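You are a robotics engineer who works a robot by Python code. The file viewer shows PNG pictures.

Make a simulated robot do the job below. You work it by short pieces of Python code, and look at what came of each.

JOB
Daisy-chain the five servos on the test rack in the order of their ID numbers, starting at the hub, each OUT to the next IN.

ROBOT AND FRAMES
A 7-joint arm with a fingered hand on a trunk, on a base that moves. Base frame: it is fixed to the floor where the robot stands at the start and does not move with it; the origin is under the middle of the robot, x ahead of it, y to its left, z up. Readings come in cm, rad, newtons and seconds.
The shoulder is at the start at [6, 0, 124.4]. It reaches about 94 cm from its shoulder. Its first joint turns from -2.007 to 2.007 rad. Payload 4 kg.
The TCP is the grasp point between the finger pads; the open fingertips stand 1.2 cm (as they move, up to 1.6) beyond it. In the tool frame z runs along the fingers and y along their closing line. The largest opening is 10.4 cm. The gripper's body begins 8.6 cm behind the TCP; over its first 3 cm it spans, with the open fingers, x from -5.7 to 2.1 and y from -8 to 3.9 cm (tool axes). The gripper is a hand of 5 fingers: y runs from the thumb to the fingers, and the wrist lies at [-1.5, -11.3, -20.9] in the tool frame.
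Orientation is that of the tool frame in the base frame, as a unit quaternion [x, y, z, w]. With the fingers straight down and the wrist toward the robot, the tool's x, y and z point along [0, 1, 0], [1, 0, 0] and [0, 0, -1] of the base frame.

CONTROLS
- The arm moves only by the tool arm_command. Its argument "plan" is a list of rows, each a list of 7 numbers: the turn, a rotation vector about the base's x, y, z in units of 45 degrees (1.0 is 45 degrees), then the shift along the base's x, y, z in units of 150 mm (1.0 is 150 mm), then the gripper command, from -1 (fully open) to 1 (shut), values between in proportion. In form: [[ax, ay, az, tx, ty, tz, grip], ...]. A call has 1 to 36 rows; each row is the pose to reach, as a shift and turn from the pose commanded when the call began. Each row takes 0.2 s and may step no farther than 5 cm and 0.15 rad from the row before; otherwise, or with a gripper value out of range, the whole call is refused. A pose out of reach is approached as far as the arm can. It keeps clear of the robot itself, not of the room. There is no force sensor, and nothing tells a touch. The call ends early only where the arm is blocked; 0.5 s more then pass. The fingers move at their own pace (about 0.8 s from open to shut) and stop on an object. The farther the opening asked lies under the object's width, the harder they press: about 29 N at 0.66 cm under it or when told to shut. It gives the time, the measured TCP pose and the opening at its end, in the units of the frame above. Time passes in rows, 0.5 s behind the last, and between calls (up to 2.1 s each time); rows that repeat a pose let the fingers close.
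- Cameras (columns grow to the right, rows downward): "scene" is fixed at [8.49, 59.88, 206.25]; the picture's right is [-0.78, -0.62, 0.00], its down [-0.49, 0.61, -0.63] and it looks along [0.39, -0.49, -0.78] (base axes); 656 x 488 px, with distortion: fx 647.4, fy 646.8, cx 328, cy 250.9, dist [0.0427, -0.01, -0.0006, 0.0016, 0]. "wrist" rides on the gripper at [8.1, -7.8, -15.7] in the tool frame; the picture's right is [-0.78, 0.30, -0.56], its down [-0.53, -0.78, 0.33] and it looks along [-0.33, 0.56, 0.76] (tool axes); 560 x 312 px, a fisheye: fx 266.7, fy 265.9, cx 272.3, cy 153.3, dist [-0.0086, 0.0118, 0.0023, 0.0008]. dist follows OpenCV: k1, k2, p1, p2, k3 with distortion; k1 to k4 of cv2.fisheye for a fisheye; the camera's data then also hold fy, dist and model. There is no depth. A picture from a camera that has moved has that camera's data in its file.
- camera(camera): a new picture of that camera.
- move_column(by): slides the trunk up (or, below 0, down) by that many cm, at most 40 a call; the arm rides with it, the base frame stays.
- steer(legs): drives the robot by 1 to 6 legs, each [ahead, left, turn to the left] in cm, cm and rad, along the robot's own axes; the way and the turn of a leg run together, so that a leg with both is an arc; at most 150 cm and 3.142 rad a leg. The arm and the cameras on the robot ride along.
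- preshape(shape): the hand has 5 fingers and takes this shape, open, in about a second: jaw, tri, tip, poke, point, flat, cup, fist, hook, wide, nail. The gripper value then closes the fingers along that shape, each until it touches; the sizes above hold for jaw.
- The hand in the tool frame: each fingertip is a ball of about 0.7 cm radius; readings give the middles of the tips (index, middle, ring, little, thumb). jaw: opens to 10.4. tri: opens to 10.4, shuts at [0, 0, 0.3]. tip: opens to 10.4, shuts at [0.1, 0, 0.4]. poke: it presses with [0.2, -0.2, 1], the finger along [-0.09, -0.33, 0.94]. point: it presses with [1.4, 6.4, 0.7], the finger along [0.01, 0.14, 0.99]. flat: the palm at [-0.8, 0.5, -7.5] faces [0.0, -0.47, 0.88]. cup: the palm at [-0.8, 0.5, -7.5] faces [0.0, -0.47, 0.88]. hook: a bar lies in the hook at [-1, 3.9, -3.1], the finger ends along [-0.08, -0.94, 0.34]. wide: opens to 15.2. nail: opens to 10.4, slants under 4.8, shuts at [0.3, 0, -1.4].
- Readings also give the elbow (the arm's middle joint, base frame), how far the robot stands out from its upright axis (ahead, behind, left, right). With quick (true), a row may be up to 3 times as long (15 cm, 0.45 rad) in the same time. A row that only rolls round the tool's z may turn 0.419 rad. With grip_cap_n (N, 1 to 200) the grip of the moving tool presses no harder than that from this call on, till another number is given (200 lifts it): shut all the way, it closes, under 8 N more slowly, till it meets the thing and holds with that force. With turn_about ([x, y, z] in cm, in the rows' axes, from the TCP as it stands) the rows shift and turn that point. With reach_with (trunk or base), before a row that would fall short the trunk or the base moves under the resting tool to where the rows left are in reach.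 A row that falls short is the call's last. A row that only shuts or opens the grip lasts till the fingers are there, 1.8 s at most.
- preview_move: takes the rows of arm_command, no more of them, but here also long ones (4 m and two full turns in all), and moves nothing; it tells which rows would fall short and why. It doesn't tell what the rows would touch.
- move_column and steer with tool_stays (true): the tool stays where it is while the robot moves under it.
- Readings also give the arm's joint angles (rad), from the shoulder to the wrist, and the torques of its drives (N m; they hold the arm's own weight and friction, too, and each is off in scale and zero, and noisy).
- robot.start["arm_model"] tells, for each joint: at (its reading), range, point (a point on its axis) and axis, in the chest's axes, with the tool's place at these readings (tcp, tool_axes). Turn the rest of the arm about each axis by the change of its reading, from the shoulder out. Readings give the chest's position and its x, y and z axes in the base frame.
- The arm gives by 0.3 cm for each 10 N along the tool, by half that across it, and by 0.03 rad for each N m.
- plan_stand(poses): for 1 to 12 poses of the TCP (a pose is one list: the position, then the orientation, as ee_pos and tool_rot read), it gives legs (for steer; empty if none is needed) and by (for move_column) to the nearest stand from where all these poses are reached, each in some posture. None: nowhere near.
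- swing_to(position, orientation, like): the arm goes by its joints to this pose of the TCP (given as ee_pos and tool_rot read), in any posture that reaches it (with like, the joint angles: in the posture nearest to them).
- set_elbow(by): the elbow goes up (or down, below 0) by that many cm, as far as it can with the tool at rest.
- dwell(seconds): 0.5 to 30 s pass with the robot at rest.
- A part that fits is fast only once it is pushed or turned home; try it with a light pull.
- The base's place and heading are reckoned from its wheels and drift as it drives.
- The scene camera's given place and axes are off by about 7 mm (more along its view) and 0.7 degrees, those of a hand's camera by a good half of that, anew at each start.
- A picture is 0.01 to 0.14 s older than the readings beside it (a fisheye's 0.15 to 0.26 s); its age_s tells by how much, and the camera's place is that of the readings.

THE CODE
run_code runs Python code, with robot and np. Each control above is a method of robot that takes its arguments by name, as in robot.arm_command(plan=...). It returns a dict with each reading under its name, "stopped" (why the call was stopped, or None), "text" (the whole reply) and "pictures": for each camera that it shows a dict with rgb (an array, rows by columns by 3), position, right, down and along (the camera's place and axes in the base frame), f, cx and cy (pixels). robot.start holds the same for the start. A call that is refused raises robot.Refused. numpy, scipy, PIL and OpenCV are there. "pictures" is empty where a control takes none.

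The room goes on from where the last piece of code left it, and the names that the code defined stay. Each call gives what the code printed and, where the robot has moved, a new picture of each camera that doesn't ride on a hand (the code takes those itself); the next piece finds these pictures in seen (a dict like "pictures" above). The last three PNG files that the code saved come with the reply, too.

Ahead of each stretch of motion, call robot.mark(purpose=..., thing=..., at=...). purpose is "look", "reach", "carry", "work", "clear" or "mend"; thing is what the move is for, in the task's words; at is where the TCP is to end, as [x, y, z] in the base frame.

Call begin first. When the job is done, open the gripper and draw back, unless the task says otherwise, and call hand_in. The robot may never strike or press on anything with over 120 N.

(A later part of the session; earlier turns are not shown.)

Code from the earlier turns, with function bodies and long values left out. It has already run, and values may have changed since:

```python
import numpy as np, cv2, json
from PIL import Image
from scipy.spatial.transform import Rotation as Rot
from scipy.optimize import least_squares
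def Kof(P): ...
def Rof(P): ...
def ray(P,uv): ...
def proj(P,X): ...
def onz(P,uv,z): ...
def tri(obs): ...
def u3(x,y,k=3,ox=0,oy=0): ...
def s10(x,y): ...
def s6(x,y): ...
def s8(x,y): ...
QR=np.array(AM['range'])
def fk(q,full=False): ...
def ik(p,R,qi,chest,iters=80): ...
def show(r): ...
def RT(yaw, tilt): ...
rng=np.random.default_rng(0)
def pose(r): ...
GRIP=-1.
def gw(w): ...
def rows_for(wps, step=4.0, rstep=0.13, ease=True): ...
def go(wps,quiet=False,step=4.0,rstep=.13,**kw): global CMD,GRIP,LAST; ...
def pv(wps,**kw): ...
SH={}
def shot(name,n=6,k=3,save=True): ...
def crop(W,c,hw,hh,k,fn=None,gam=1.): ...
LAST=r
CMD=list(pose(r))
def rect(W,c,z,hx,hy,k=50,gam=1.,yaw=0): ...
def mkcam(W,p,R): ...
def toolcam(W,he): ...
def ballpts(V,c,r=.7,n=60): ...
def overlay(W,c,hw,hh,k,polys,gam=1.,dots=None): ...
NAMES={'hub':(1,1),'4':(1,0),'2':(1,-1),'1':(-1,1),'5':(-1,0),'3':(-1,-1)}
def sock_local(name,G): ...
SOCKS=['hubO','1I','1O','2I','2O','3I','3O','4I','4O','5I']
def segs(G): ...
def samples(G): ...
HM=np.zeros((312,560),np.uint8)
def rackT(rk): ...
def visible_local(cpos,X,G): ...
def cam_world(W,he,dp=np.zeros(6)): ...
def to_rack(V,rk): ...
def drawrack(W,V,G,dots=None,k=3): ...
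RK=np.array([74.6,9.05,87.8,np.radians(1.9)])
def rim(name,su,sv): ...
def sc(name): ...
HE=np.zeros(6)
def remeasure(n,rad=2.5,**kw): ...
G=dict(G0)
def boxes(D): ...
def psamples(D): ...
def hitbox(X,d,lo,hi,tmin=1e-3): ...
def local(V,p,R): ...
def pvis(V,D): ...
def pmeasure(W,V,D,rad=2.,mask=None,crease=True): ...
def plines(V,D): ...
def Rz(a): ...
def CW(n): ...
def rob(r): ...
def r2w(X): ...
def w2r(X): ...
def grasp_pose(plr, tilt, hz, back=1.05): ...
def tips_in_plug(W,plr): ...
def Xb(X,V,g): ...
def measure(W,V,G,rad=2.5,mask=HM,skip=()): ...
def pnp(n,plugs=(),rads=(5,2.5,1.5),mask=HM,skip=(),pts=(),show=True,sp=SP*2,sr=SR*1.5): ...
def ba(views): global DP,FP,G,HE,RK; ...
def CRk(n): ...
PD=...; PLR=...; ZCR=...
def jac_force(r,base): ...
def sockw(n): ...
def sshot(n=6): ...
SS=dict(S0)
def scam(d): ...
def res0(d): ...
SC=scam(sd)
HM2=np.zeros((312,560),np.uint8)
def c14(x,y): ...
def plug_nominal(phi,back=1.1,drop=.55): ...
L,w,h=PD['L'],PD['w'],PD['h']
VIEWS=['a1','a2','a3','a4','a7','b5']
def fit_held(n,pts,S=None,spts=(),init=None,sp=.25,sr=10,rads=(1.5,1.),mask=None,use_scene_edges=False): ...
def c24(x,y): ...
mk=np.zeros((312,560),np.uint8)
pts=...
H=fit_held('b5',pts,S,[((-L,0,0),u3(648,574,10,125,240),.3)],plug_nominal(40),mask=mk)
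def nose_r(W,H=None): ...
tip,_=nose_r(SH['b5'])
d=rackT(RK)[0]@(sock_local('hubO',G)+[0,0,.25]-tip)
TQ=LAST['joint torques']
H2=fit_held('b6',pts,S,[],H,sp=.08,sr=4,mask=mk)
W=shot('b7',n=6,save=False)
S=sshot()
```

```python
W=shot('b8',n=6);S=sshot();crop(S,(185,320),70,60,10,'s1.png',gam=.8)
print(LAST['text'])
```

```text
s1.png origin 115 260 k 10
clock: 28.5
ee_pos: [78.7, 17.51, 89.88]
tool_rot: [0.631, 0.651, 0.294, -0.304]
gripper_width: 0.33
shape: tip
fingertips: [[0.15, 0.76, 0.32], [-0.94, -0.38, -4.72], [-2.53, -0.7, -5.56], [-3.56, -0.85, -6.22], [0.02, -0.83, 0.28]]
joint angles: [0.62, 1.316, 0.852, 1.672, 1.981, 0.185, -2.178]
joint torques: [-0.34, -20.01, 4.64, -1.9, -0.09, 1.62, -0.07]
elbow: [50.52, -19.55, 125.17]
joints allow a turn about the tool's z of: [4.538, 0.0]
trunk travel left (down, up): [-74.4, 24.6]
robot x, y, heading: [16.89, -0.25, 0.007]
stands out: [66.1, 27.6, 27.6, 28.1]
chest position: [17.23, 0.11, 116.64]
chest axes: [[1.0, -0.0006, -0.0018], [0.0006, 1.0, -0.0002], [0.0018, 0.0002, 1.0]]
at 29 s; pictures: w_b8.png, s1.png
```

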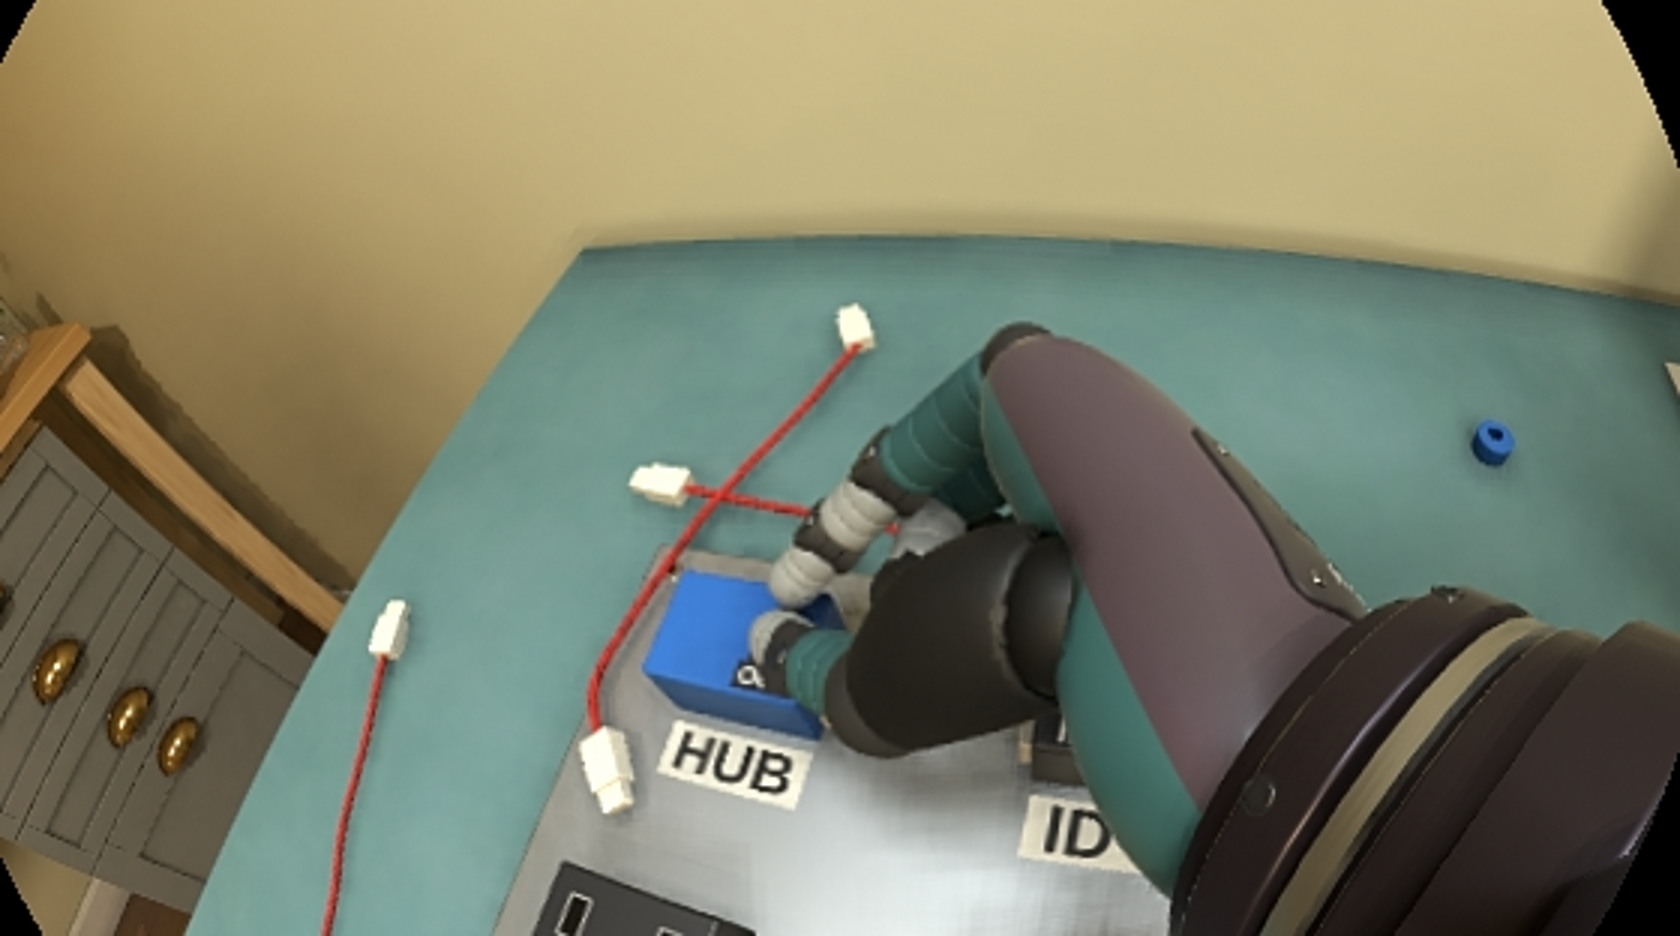

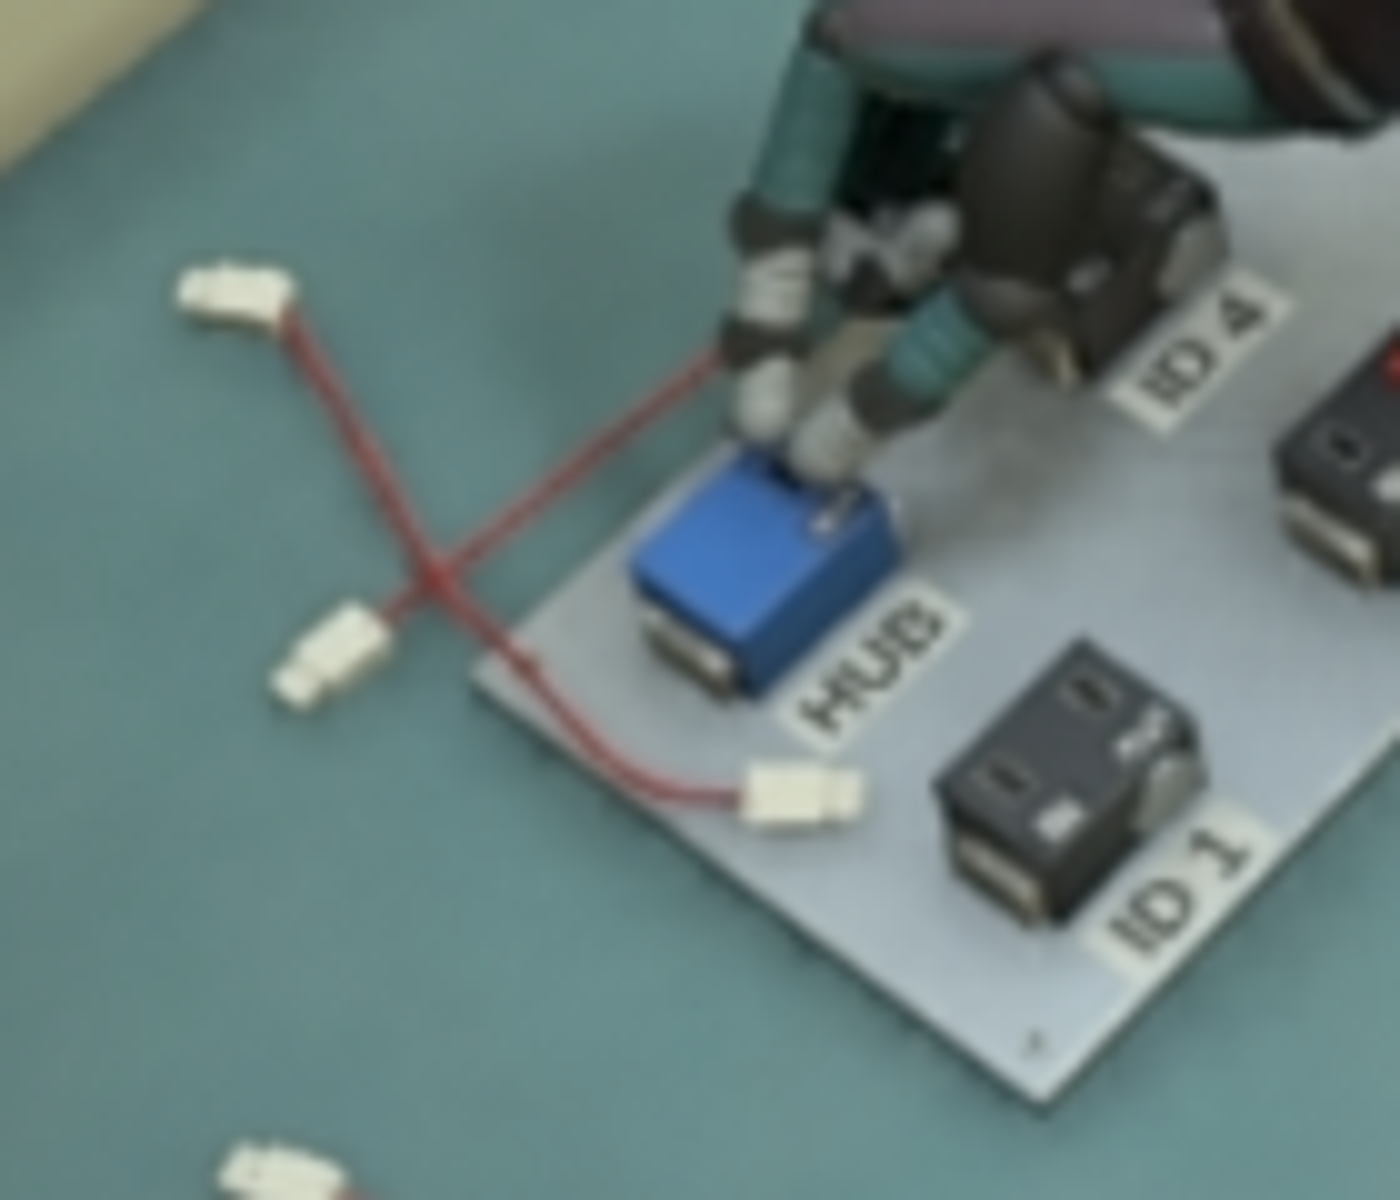

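```python
pnp('b8',mask=HM2,skip=['hubO'],show=False)
def fit_flat(name,obs,tipuv,rearuv,z=None,n0=None,save='c1.png',free=False,rads=(2.5,1.5,1.)):
    z=ZCR if z is None else z
    def cam(n): return (SH[n],CRk(n)) if isinstance(n,str) else (n,SC)
    W,V=cam(obs[0]);a=onz(V,tipuv,z+.08)[0];b=onz(V,rearuv,z)[0];d=(a-b)[:2];ln=np.linalg.norm(d);d/=ln
    x=np.r_[(a[:2]+b[:2])/2+.45*d,np.arctan2(d[1],d[0]),z,0,0];x0=x.copy();XP=list(psamples(PD))[0]
    def PR(x): return np.r_[x[:2],x[3]],Rot.from_euler('ZYX',[x[2],x[4],x[5]]).as_matrix()
    sg=np.array([.3,.3,.2,.3,.2,.2]) if free else np.array([.3,.3,.2,.003,.003,.003])
    for rad in rads:
        M=[pmeasure(cam(n)[0],local(cam(n)[1],*PR(x)),PD,rad) for n in obs]
        x=least_squares(lambda x:np.concatenate([(x-x0)/sg]+[rob(((proj(local(cam(n)[1],*PR(x)),XP[m[0]])-m[1])*m[2]).sum(1)/.4) for n,m in zip(obs,M) if len(m[0])]),x).x
    PLR[name]=np.r_[x[:2],x[3],x[2]]
    print(name,'len',round(ln,2),'rack',x[:2],x[3].round(2),'world',r2w(PLR[name][:3]),'psi',np.degrees(x[2]+RK[3]).round(1),'pitch,roll',np.degrees(x[4:]))
    ims=[]
    for n,m in zip(obs,M):
        W,V=cam(n);V=local(V,*PR(x));ims.append(overlay(W,proj(V,[-.5,0,0])[0],20,20,10,plines(V,PD),dots=m[1]))
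    im=np.hstack(ims)
    if save: Image.fromarray(im).save(save)
    return im
ims=[fit_flat('A2',['b8'],u3(850,306),u3(862,346),save=None),fit_flat('C1',['b8','b5','a2'],u3(399,603),u3(384,656),save=None)]
Image.fromarray(np.hstack(ims)).save('c1.png')
ims=[fit_flat('B2',['b8','b5'],u3(630,482),u3(688,489),save=None),fit_flat('C2',[SS],s6(802,1227),s6(726,1200),save=None,rads=(1.,))]
Image.fromarray(np.hstack(ims)).save('c2.png')
def long_preview(wps):
    p0,R0=CMD;rows=[]
    for p,R in wps: rows.append([float(x) for x in np.r_[Rot.from_matrix(R@R0.T).as_rotvec()/(np.pi/4),(np.array(p)-p0)/15,GRIP]])
    print(robot.preview_move(plan=rows)['text'].split('fingertips')[0])
for k in('C1','C2','A2'):
    p,R=grasp_pose(PLR[k],45,1.);yaw=(np.degrees(PLR[k][3]+RK[3])+90+180)%360-180
    print(k,p,yaw)
    long_preview([(CMD[0]+[0,0,7],CMD[1]),((CMD[0]+p)/2+[0,0,10],RT(yaw/2,0)),(p+[0,0,6],R),(p,R)])
    sols=[]
    for t in range(25):
        q,ep,er=ik(p,R,rng.uniform(QR[:,0],QR[:,1])*.7+.3*QR.mean(1),np.array([17.2,.1,116.6]),60)
        if ep<.1 and er<.01 and not any(np.abs(q-s).max()<.5 for s in sols): sols.append(q)
    for q in sols: print('   ',q,fk(q,True)[2][3]+[17.2,.1,116.6])
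```

```text
b8 edges 40 med 0.11 dp [-0.05  0.12  0.12] [ 0.15  0.03 -0.06] TCP [78.65 17.63 90.  ] minus cmd [-0.07  0.03 -0.16] [ 0.16  0.08 -0.25]
A2 len 2.65 rack [20.14 12.3 ] -3.3 world [94.19 22.04 85.39] psi 27.0 pitch,roll [-0.05  0.  ]
C1 len 2.4 rack [ 2.71 26.76] -3.3 world [76.22 35.84 85.39] psi 16.7 pitch,roll [-0.04  0.05]
B2 len 2.57 rack [10.91 17.86] -3.3 world [84.75 27.26 85.39] psi 87.3 pitch,roll [-0.05 -0.02]
C2 len 2.79 rack [-18.41  20.33] -3.3 world [55.36 28.62 85.39] psi -162.2 pitch,roll [0.   0.01]
C1 [74.97 35.46 86.31] 106.74576409571222
every row is in reach

    [-1.19  1.55 -1.12  1.59  2.6   1.27 -2.95] [ 35.96  32.69 117.4 ]
    [ 0.35  1.73  1.31  1.6  -2.14  0.38 -0.55] [ 55.54 -11.82 111.12]
    [ 0.07  1.26  0.73  1.6  -0.77 -0.21 -1.35] [ 56.36  -2.09 127.33]
    [-0.31  1.09  0.19  1.6  -1.02 -0.53 -0.67] [ 52.59   9.59 132.95]
    [0.02 1.22 0.65 1.6  2.26 0.26 1.98] [ 55.98  -0.38 128.64]
    [ 0.39  2.01  1.57  1.6   1.   -0.62  2.27] [ 52.38 -11.97 101.74]
C2 [56.6  29.02 86.31] -72.1723825072857
every row is in reach

    [-0.93  1.38 -0.31  0.89 -0.03  1.81  1.71] [ 43.65  27.67 123.37]
    [-1.21  1.64 -1.17  0.89 -2.45 -1.93 -1.82] [ 35.28  32.87 114.21]
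A2 [93.03 21.45 86.31] 117.02657558670131
every row is in reach

    [-0.22  1.43 -0.36  0.79 -1.58 -1.11  0.12] [ 56.93   7.66 121.59]
    [ 0.32  1.89  1.76  0.79  2.09 -0.92  0.93] [ 54.65 -10.22 105.53]
    [-0.47  1.7  -1.29  0.79 -0.7  -1.44  0.28] [ 54.12  15.75 112.13]
    [ 0.32  1.77  1.47  0.79 -0.7   0.83 -2.31] [ 55.62 -10.74 109.57]
    [ 0.14  1.47  0.6   0.79  0.52  0.79 -2.8 ] [ 57.58  -4.85 120.11]
at 29 s; pictures: scene, c1.png, c2.png
```

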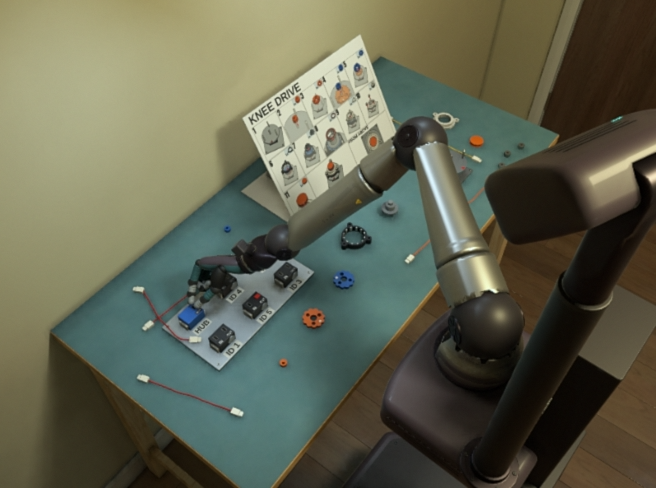

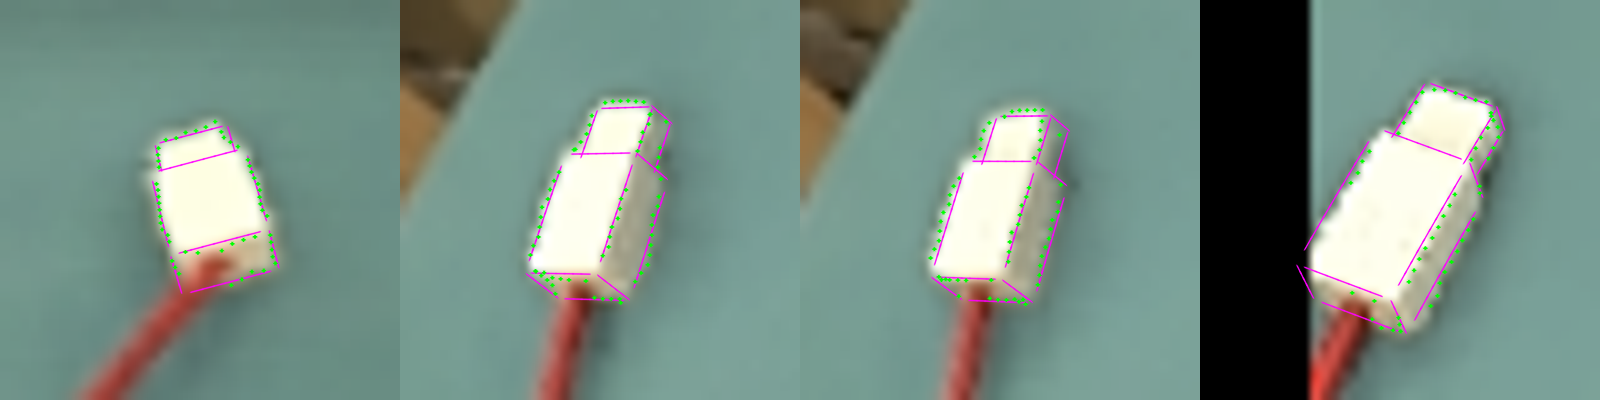

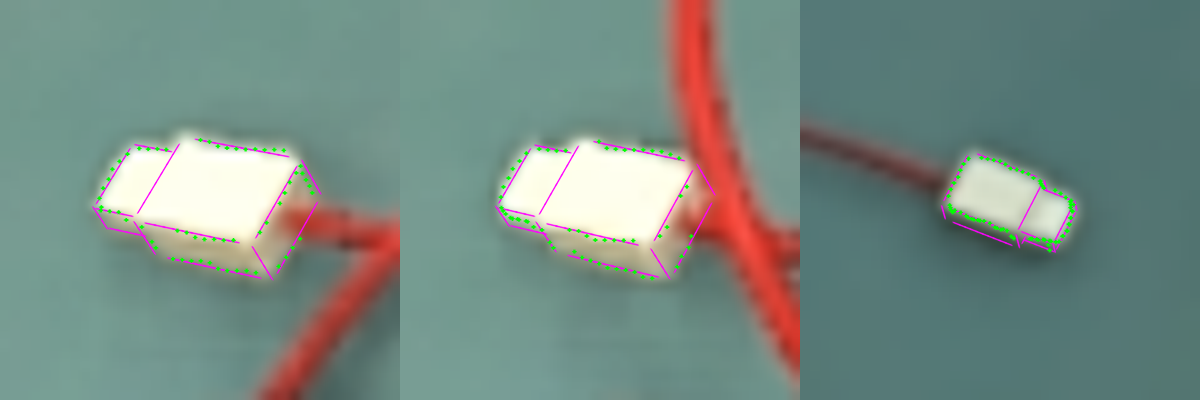

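```python
p,R=grasp_pose(PLR['C2'],42,1.)
robot.mark(purpose='mend',thing='plug of the red lead for hub to ID 1',at=(p+[0,0,5]).tolist())
go([(CMD[0]+[0,0,3],None,gw(1.5)),((73,20,97),RT(-10,-35),gw(5))],rstep=.145)
r=robot.preshape(shape='nail');LAST=r;GRIP=-1.;print(r['fingertips'],r['gripper_width'])
wp=[((64,25,96),RT(-40,0),gw(4)),(p+[0,0,5],R,gw(2.2))]
pv(wp)
go(wp,rstep=.145);print(LAST['text'])
W=shot('c1',n=6);crop(W,(275,200),45,45,12,'c1.png',gam=.7)
S=sshot();crop(S,proj(SC,w2r(p+[0,0,5]))[0],40,40,14,'s1.png',gam=.7)
```

```text
t 30.1 n 4 pos [72.96 20.03 96.86] err [-0.04  0.03 -0.14] roterr [-0.05  0.07 -0.19] w 4.9 q [-0.06  0.66  0.22  2.01  2.87  0.36 -2.29] tips [0.04, 3.23, 0.42] [0.0, -3.27, 0.3] chest [17.22, 0.08, 116.42]
[[0.1, 5.51, 0.43], [-0.94, -0.38, -4.72], [-2.49, -0.73, -5.47], [-3.56, -0.85, -6.22], [0.05, -5.9, 0.14]] 9.37
15 every row is in reach
fingertips at the last pose, as now bent (base frame): [[58.0, 23.7, 90.8], [58.8, 30.2, 95.3], [58.0, 30.3, 96.9], [57.7, 30.2, 98.2], [54.7, 34.6, 91.1]]
t 35.3 n 13 pos [56.46 29.06 91.01] err [-0.13  0.05 -0.32] roterr [-0.16  0.09  0.09] w 2.12 q [-0.79  1.21  0.02  1.01  2.83 -1.82 -1.26] tips [0.27, 1.85, -1.3] [0.23, -1.88, -1.43] chest [17.35, 0.35, 116.62]
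clock: 35.3
ee_pos: [56.46, 29.06, 91.01]
tool_rot: [0.922, 0.145, -0.355, 0.057]
gripper_width: 2.12
shape: nail
fingertips: [[0.27, 1.85, -1.3], [-0.94, -0.38, -4.72], [-2.49, -0.73, -5.47], [-3.56, -0.85, -6.22], [0.23, -1.88, -1.43]]
joint angles: [-0.792, 1.21, 0.021, 1.011, 2.833, -1.819, -1.262]
joint torques: [-0.18, -24.47, -1.18, -5.06, -0.52, -1.25, 0.04]
elbow: [46.0, 23.19, 129.02]
joints allow a turn about the tool's z of: [0.175, -2.443]
trunk travel left (down, up): [-74.4, 24.6]
robot x, y, heading: [16.89, -0.25, 0.007]
stands out: [54.5, 27.6, 50.3, 27.6]
chest position: [17.35, 0.35, 116.62]
chest axes: [[1.0, -0.0006, -0.0015], [0.0006, 1.0, -0.0022], [0.0015, 0.0022, 1.0]]
c1.png origin 230 155 k 12
s1.png origin 189 357 k 14
at 35 s; pictures: scene, w_c1.png, c1.png, s1.png
```

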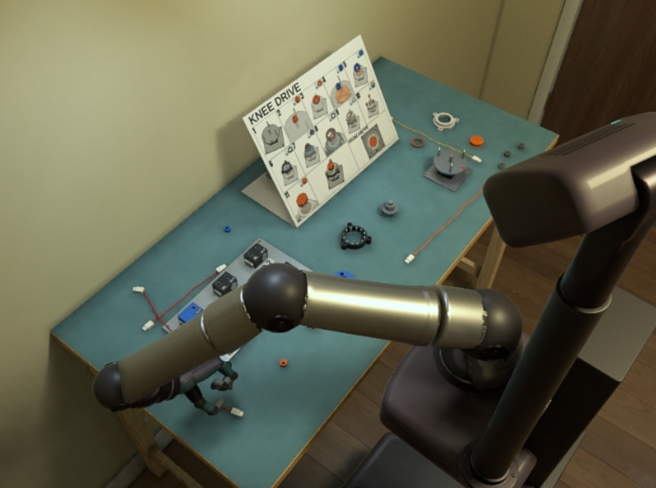

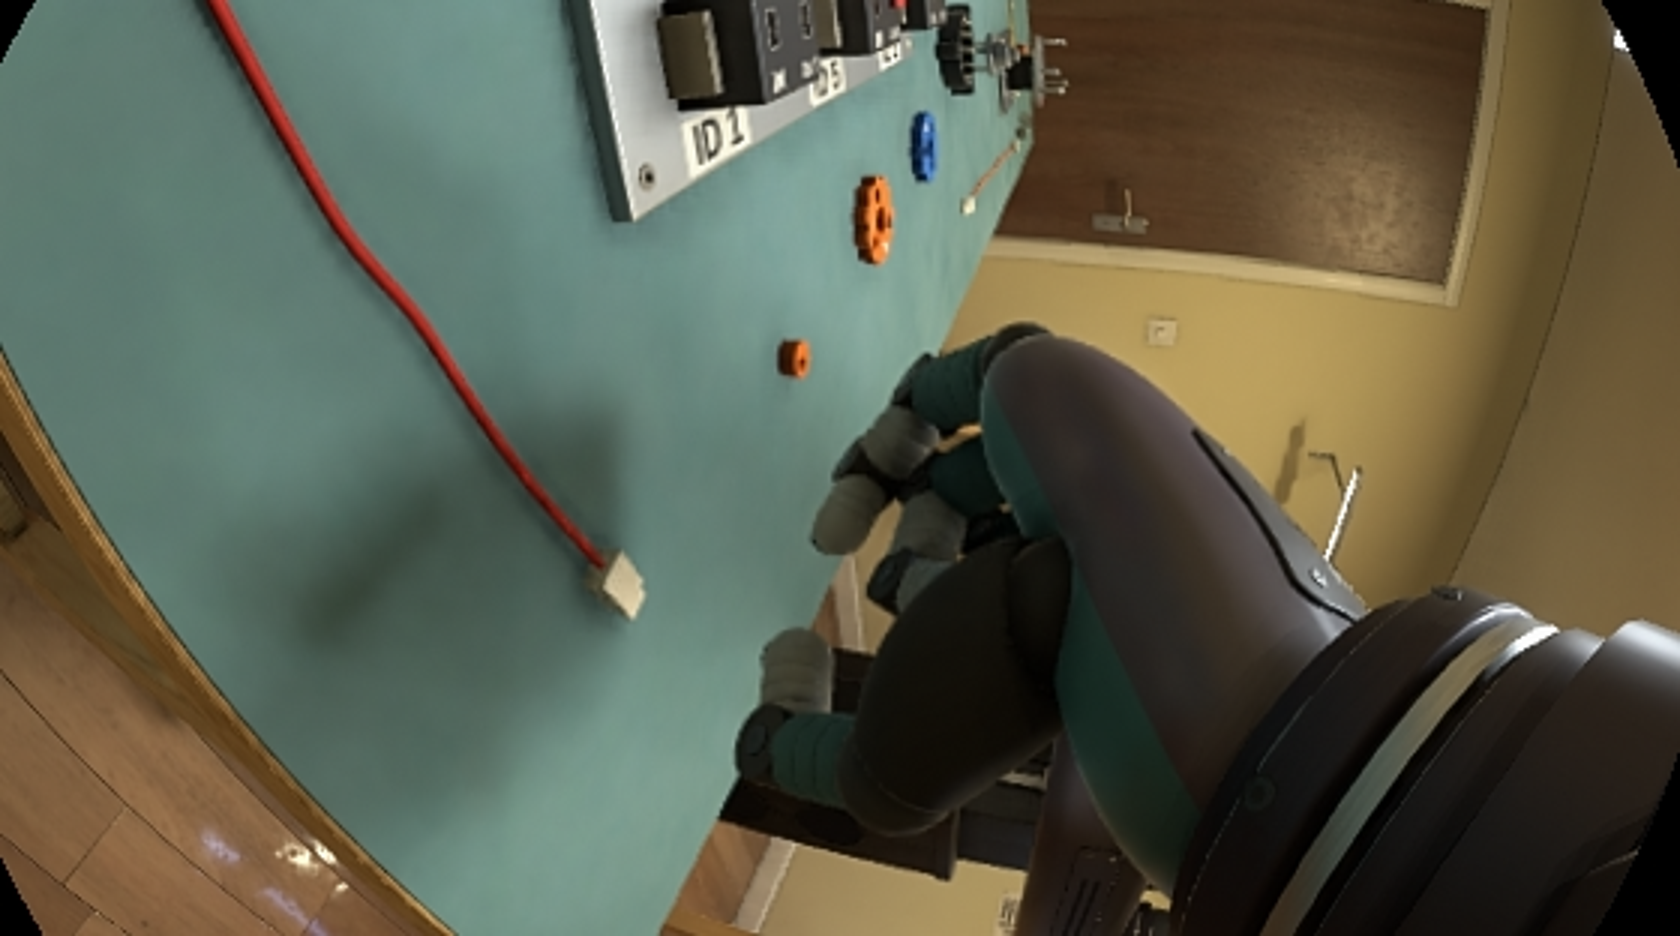

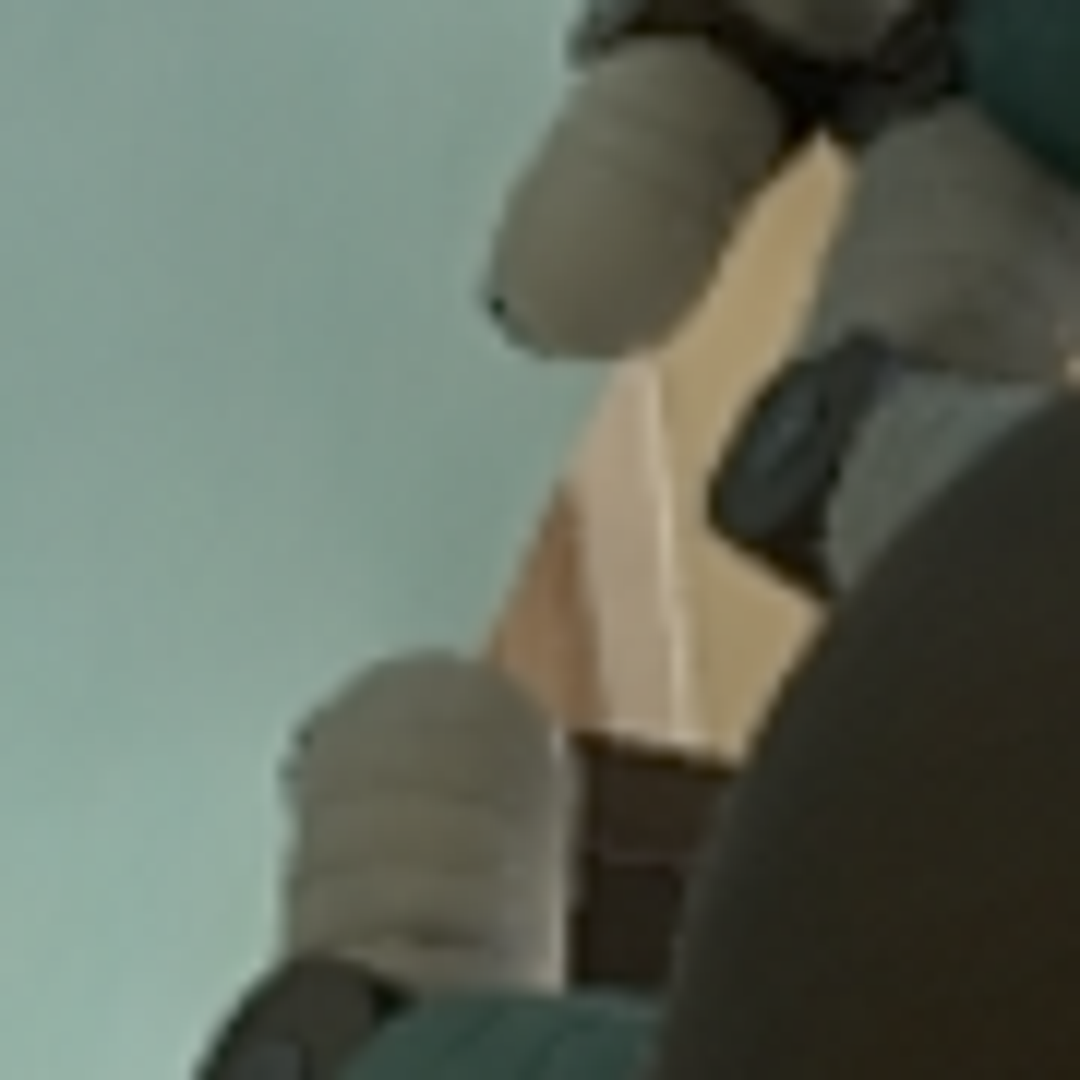

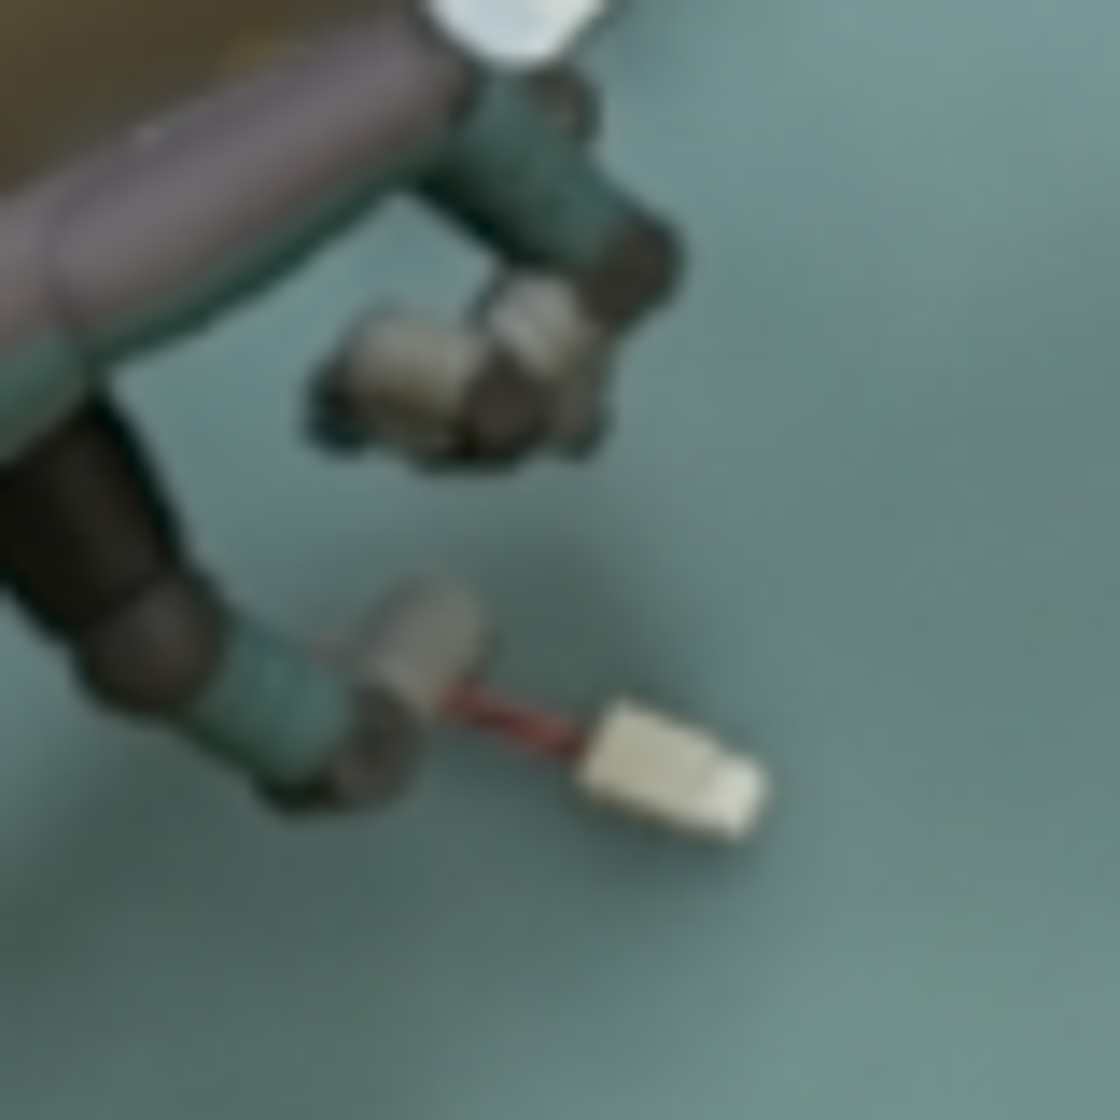

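```python
pnp('c1',mask=HM,show=True,rads=(6,3,1.5))
fit_flat('C2',['c1'],u3(640,605),u3(601,565))
TIPC=np.array([.25,0,-1.37])
p,R=grasp_pose(PLR['C2'],45,1.3,back=1.2);print(p)
W=SH['c1'];off=W['vp']-W['cmd'][0];print(off)
```

```text
c1 edges 103 med 0.15 dp [0.22 0.03 0.14] [-0.1   0.12 -0.15] TCP [56.68 29.09 91.15] minus cmd [ 0.09  0.08 -0.17] [-0.26  0.21 -0.05]
C2 len 2.58 rack [-18.55  20.23] -3.3 world [55.23 28.51 85.39] psi -161.9 pitch,roll [ 0.03 -0.  ]
[55.28 28.53 85.57]
[ 0.09  0.08 -0.17]
at 35 s; pictures: d.png, c1.png
```

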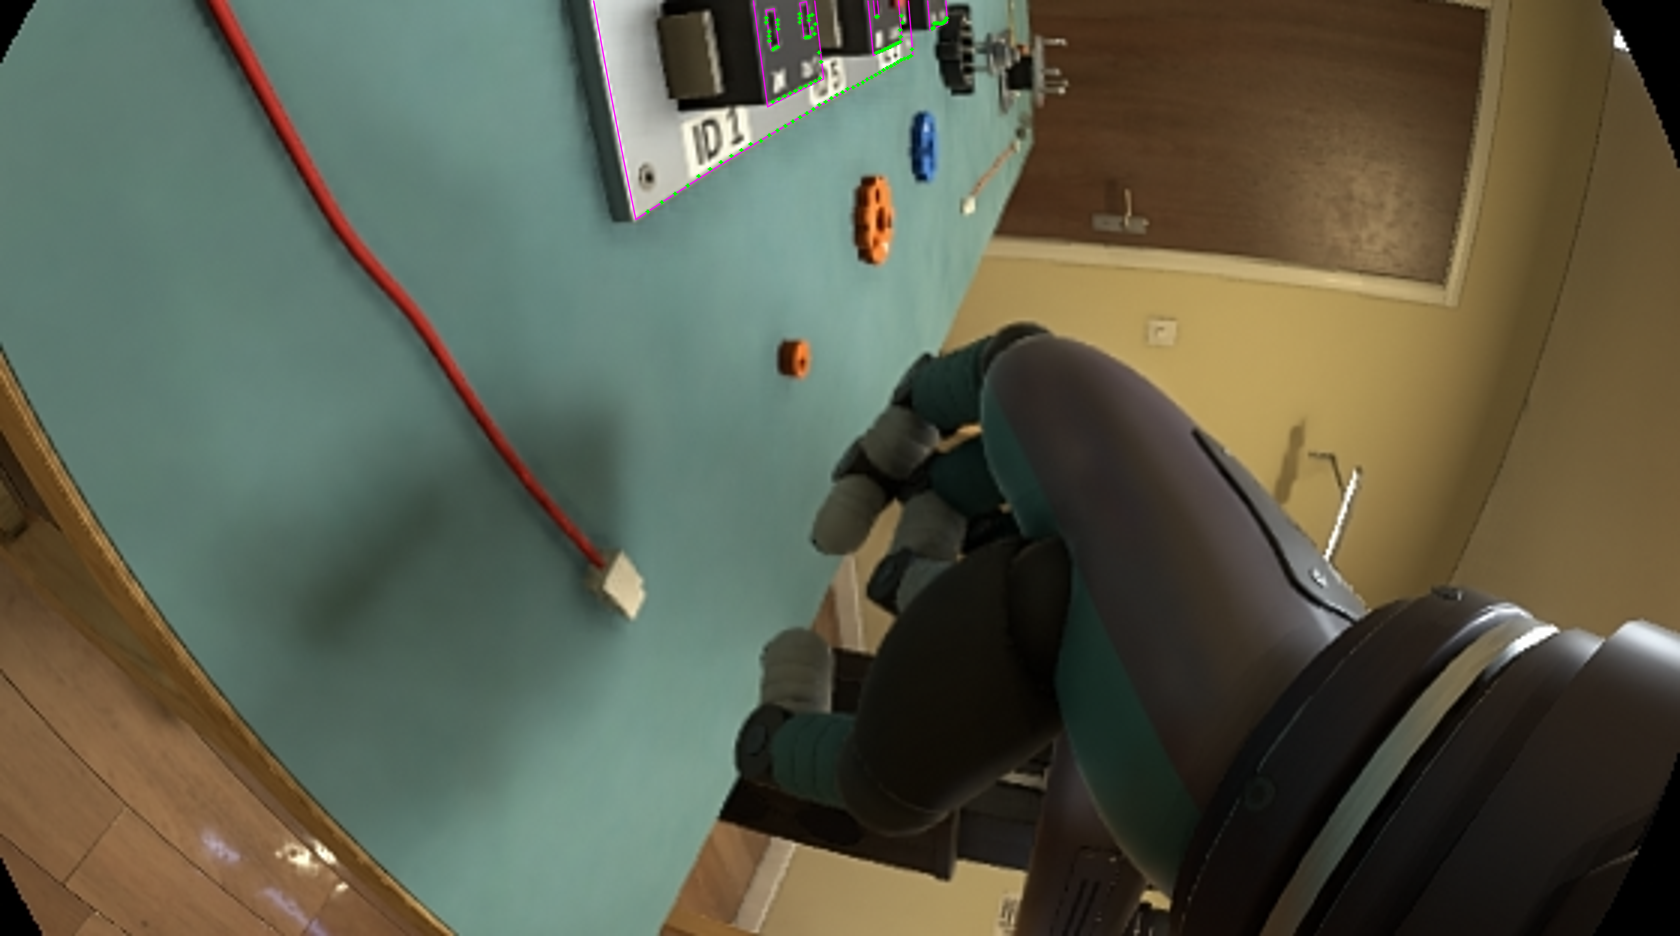

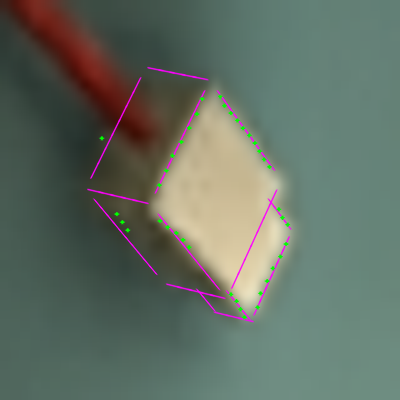

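```python
VIEWS.append('c1');ba(VIEWS);pnp('c1',show=False,rads=(1.5,));fit_flat('C2',['c1'],u3(640,605),u3(601,565),save=None)
W=SH['c1'];off=W['vp']-W['cmd'][0]
p,R=grasp_pose(PLR['C2'],45,1.2,back=1.2);p=p-off
robot.mark(purpose='reach',thing='plug of the red lead for hub to ID 1',at=p.tolist())
go([(p+[0,0,1.2],R,None,2.3),(p,R,None,.6)]);TQ=LAST['joint torques'];print(TQ)
def grasp_check(n,k,fn='c1.png',rack=True):
    W=shot(n,n=6,save=False)
    pnp(n,[k],show=False,rads=(3,1.5),skip=() if rack else list(NAMES)+SOCKS+['plate'])
    print('tips (along nose, across, height over table)',tips_in_plug(W,PLR[k]).ravel())
    V=local(CRk(n),PLR[k][:3],Rz(PLR[k][3]));Vt=toolcam(W,HE)
    im=overlay(W,(268,198),36,38,14,plines(V,PD)+[ballpts(Vt,W['tips'][i]) for i in(0,4)],gam=.6)
    if fn: Image.fromarray(im).save(fn)
    return W
W=grasp_check('c2','C2')
S=sshot();crop(S,proj(SC,PLR['C2'][:3])[0],30,30,16,'s1.png',gam=.7)
```

```text
a1 307 med 0.096 dp [-0.07  0.05 -0.07] [ 0.12  0.09 -0.14]
a2 236 med 0.085 dp [ 0.01 -0.02 -0.16] [-0.02  0.04 -0.01]
a3 65 med 0.06 dp [ 0.09  0.12 -0.04] [-0.01 -0.08  0.11]
a4 50 med 0.151 dp [ 0.02 -0.04  0.15] [-0.06  0.11  0.13]
a7 65 med 0.104 dp [-0.14 -0.01  0.01] [-0.07  0.03  0.09]
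b5 43 med 0.092 dp [-0.   -0.07  0.  ] [ 0.03  0.   -0.02]
c1 103 med 0.14 dp [ 0.09 -0.03  0.1 ] [-0.08 -0.01 -0.1 ]
HE [-0.01 -0.27 -0.72] [-0.46 -0.27 -0.29] sd [0.06 0.07 0.06] [0.09 0.09 0.12]
RK [74.45  9.01 88.7 ] 2.2021530141346526 sd [0.07 0.06 0.06]
{'cp': 10.498, 'rp': 9.003, 'sp': 1.299, 'ra': 0.56, 'rb': 0.292, 'ub': 1.296, 'uf': -2.11, 'hv': 2.321, 'pz': -2.893, 'pb': 8.003, 'pf': -8.821, 'pl': 15.856, 'pr': -15.892, 'br': 0.202}
c1 edges 103 med 0.13 dp [ 0.1  -0.01  0.13] [-0.05  0.05 -0.12] TCP [56.56 29.05 91.14] minus cmd [-0.03  0.04 -0.19] [-0.21  0.14 -0.03]
C2 len 2.58 rack [-18.54  20.26] -3.3 world [55.15 28.54 85.4 ] psi -161.9 pitch,roll [ 0.03 -0.  ]
t 36.9 n 5 pos [55.11 28.47 85.43] err [-0.12 -0.05 -0.24] roterr [-0.31 -0.02  0.13] w 2.12 q [-0.69  1.35  0.24  0.97  2.67 -1.82 -1.16] tips [0.27, 1.85, -1.3] [0.23, -1.88, -1.43] chest [17.28, 0.3, 116.52]
[-0.25, -24.3, -0.32, -5.06, -0.2, -1.33, 0.08]
c2 edges 36 med 0.22 dp [-0.04 -0.07 -0.04] [-0.2  -0.05 -0.18] TCP [55.07 28.4  85.39] minus cmd [-0.15 -0.12 -0.28] [-0.51 -0.08 -0.04]
tips (along nose, across, height over table) [-1.    1.96  1.06 -1.06 -1.77  1.15]
s1.png origin 209 383 k 16
at 37 s; pictures: scene, c1.png, s1.png
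```

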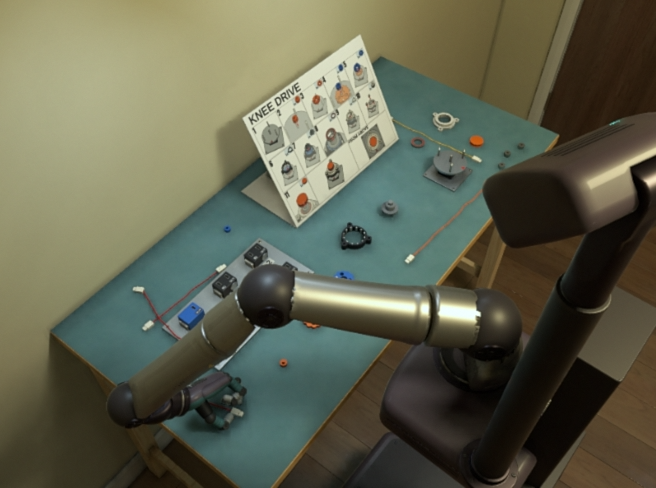

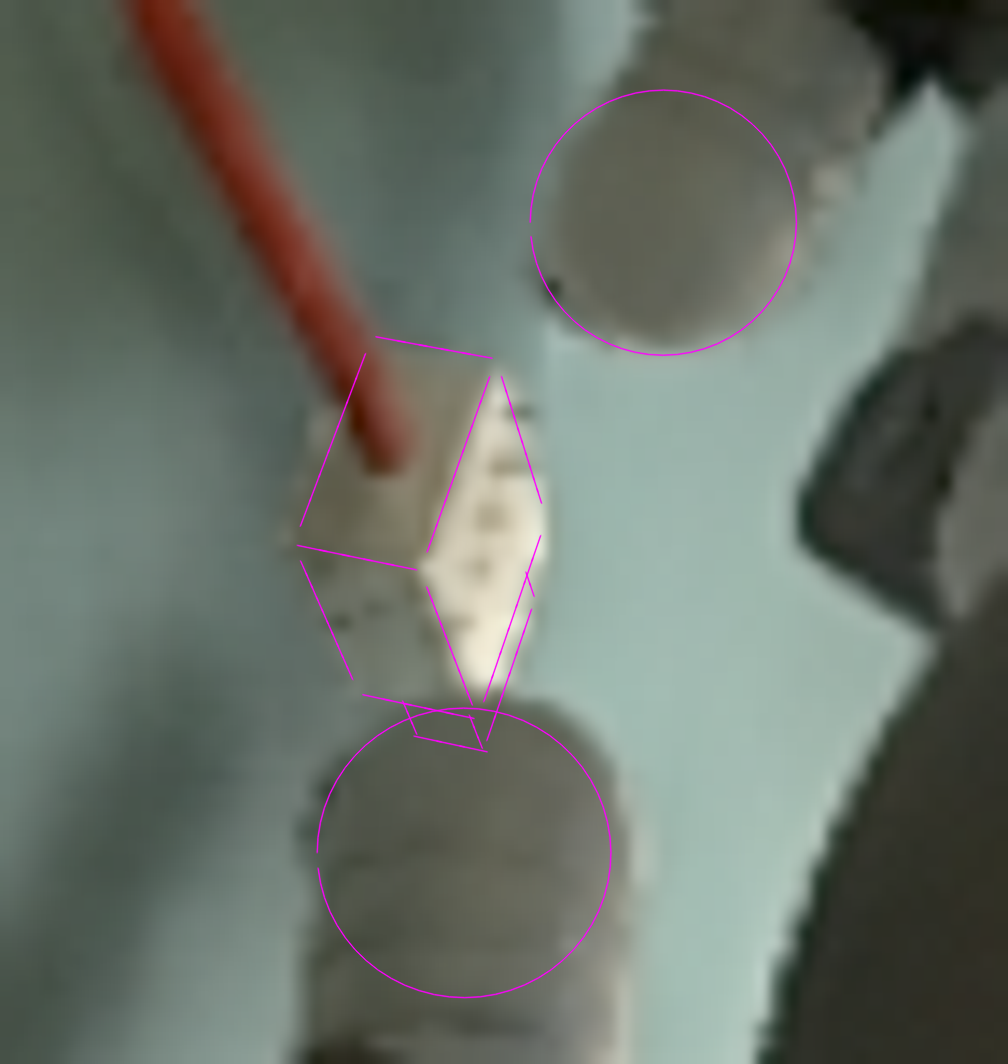

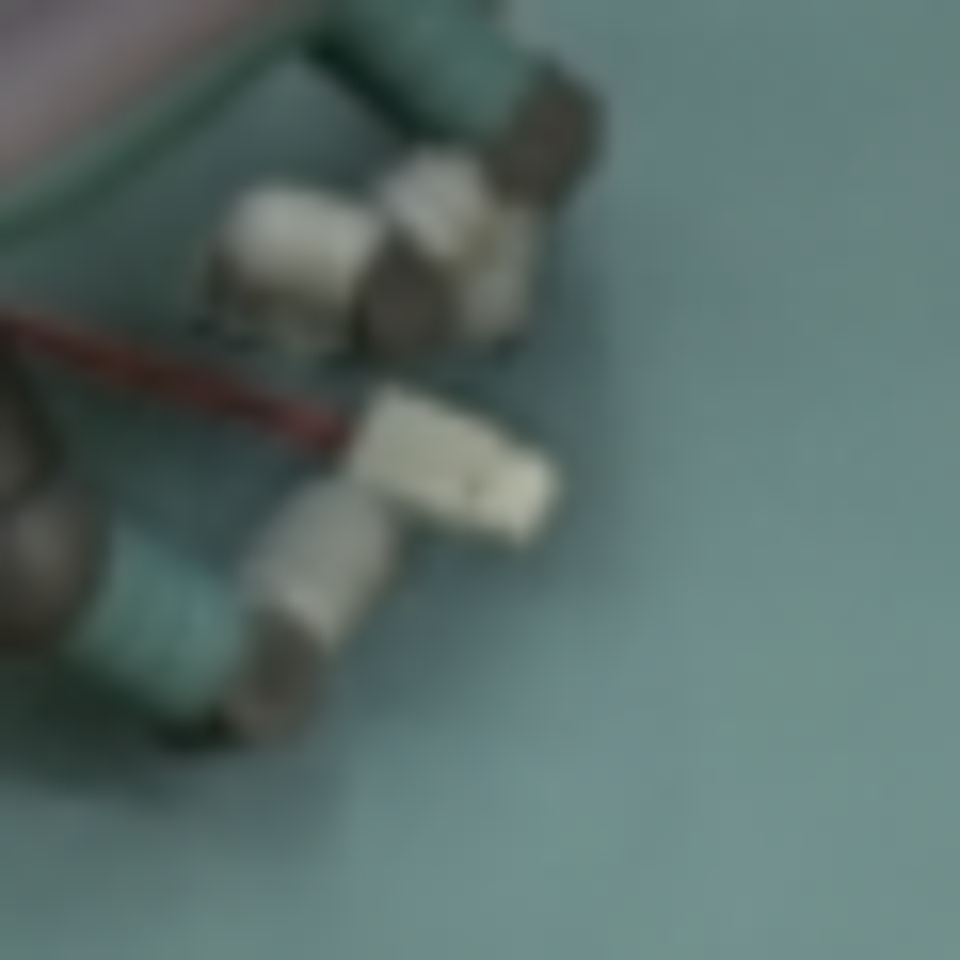

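```python
psi=PLR['C2'][3]+RK[3];nv=np.array([np.cos(psi),np.sin(psi),0]);av=np.array([-np.sin(psi),np.cos(psi),0])
p=CMD[0]+[0,0,-.42]-.1*nv-.08*av
go([(p,None,None,.22)]);print(LAST['joint torques'],jac_force(LAST,TQ))
W=grasp_check('c3','C2')
S=sshot();crop(S,proj(SC,PLR['C2'][:3])[0],30,30,16,'s1.png',gam=.7)
```

```text
t 37.7 n 2 pos [55.36 28.58 85.04] err [ 0.06 -0.05 -0.21] roterr [-0.31 -0.02  0.13] w 2.12 q [-0.69  1.36  0.24  0.95  2.67 -1.82 -1.16] tips [0.27, 1.85, -1.3] [0.23, -1.88, -1.43] chest [17.28, 0.31, 116.52]
[-0.96, -23.52, -0.02, -5.27, -0.3, -1.42, 0.0] [ 0.58 -0.83  1.36]
c3 edges 34 med 0.23 dp [-0.18 -0.07  0.09] [-0.11 -0.06 -0.1 ] TCP [55.18 28.51 85.13] minus cmd [-0.12 -0.12 -0.11] [-0.42 -0.09  0.04]
tips (along nose, across, height over table) [-1.13  1.88  0.8  -1.19 -1.85  0.9 ]
s1.png origin 209 383 k 16
at 38 s; pictures: scene, c1.png, s1.png
```

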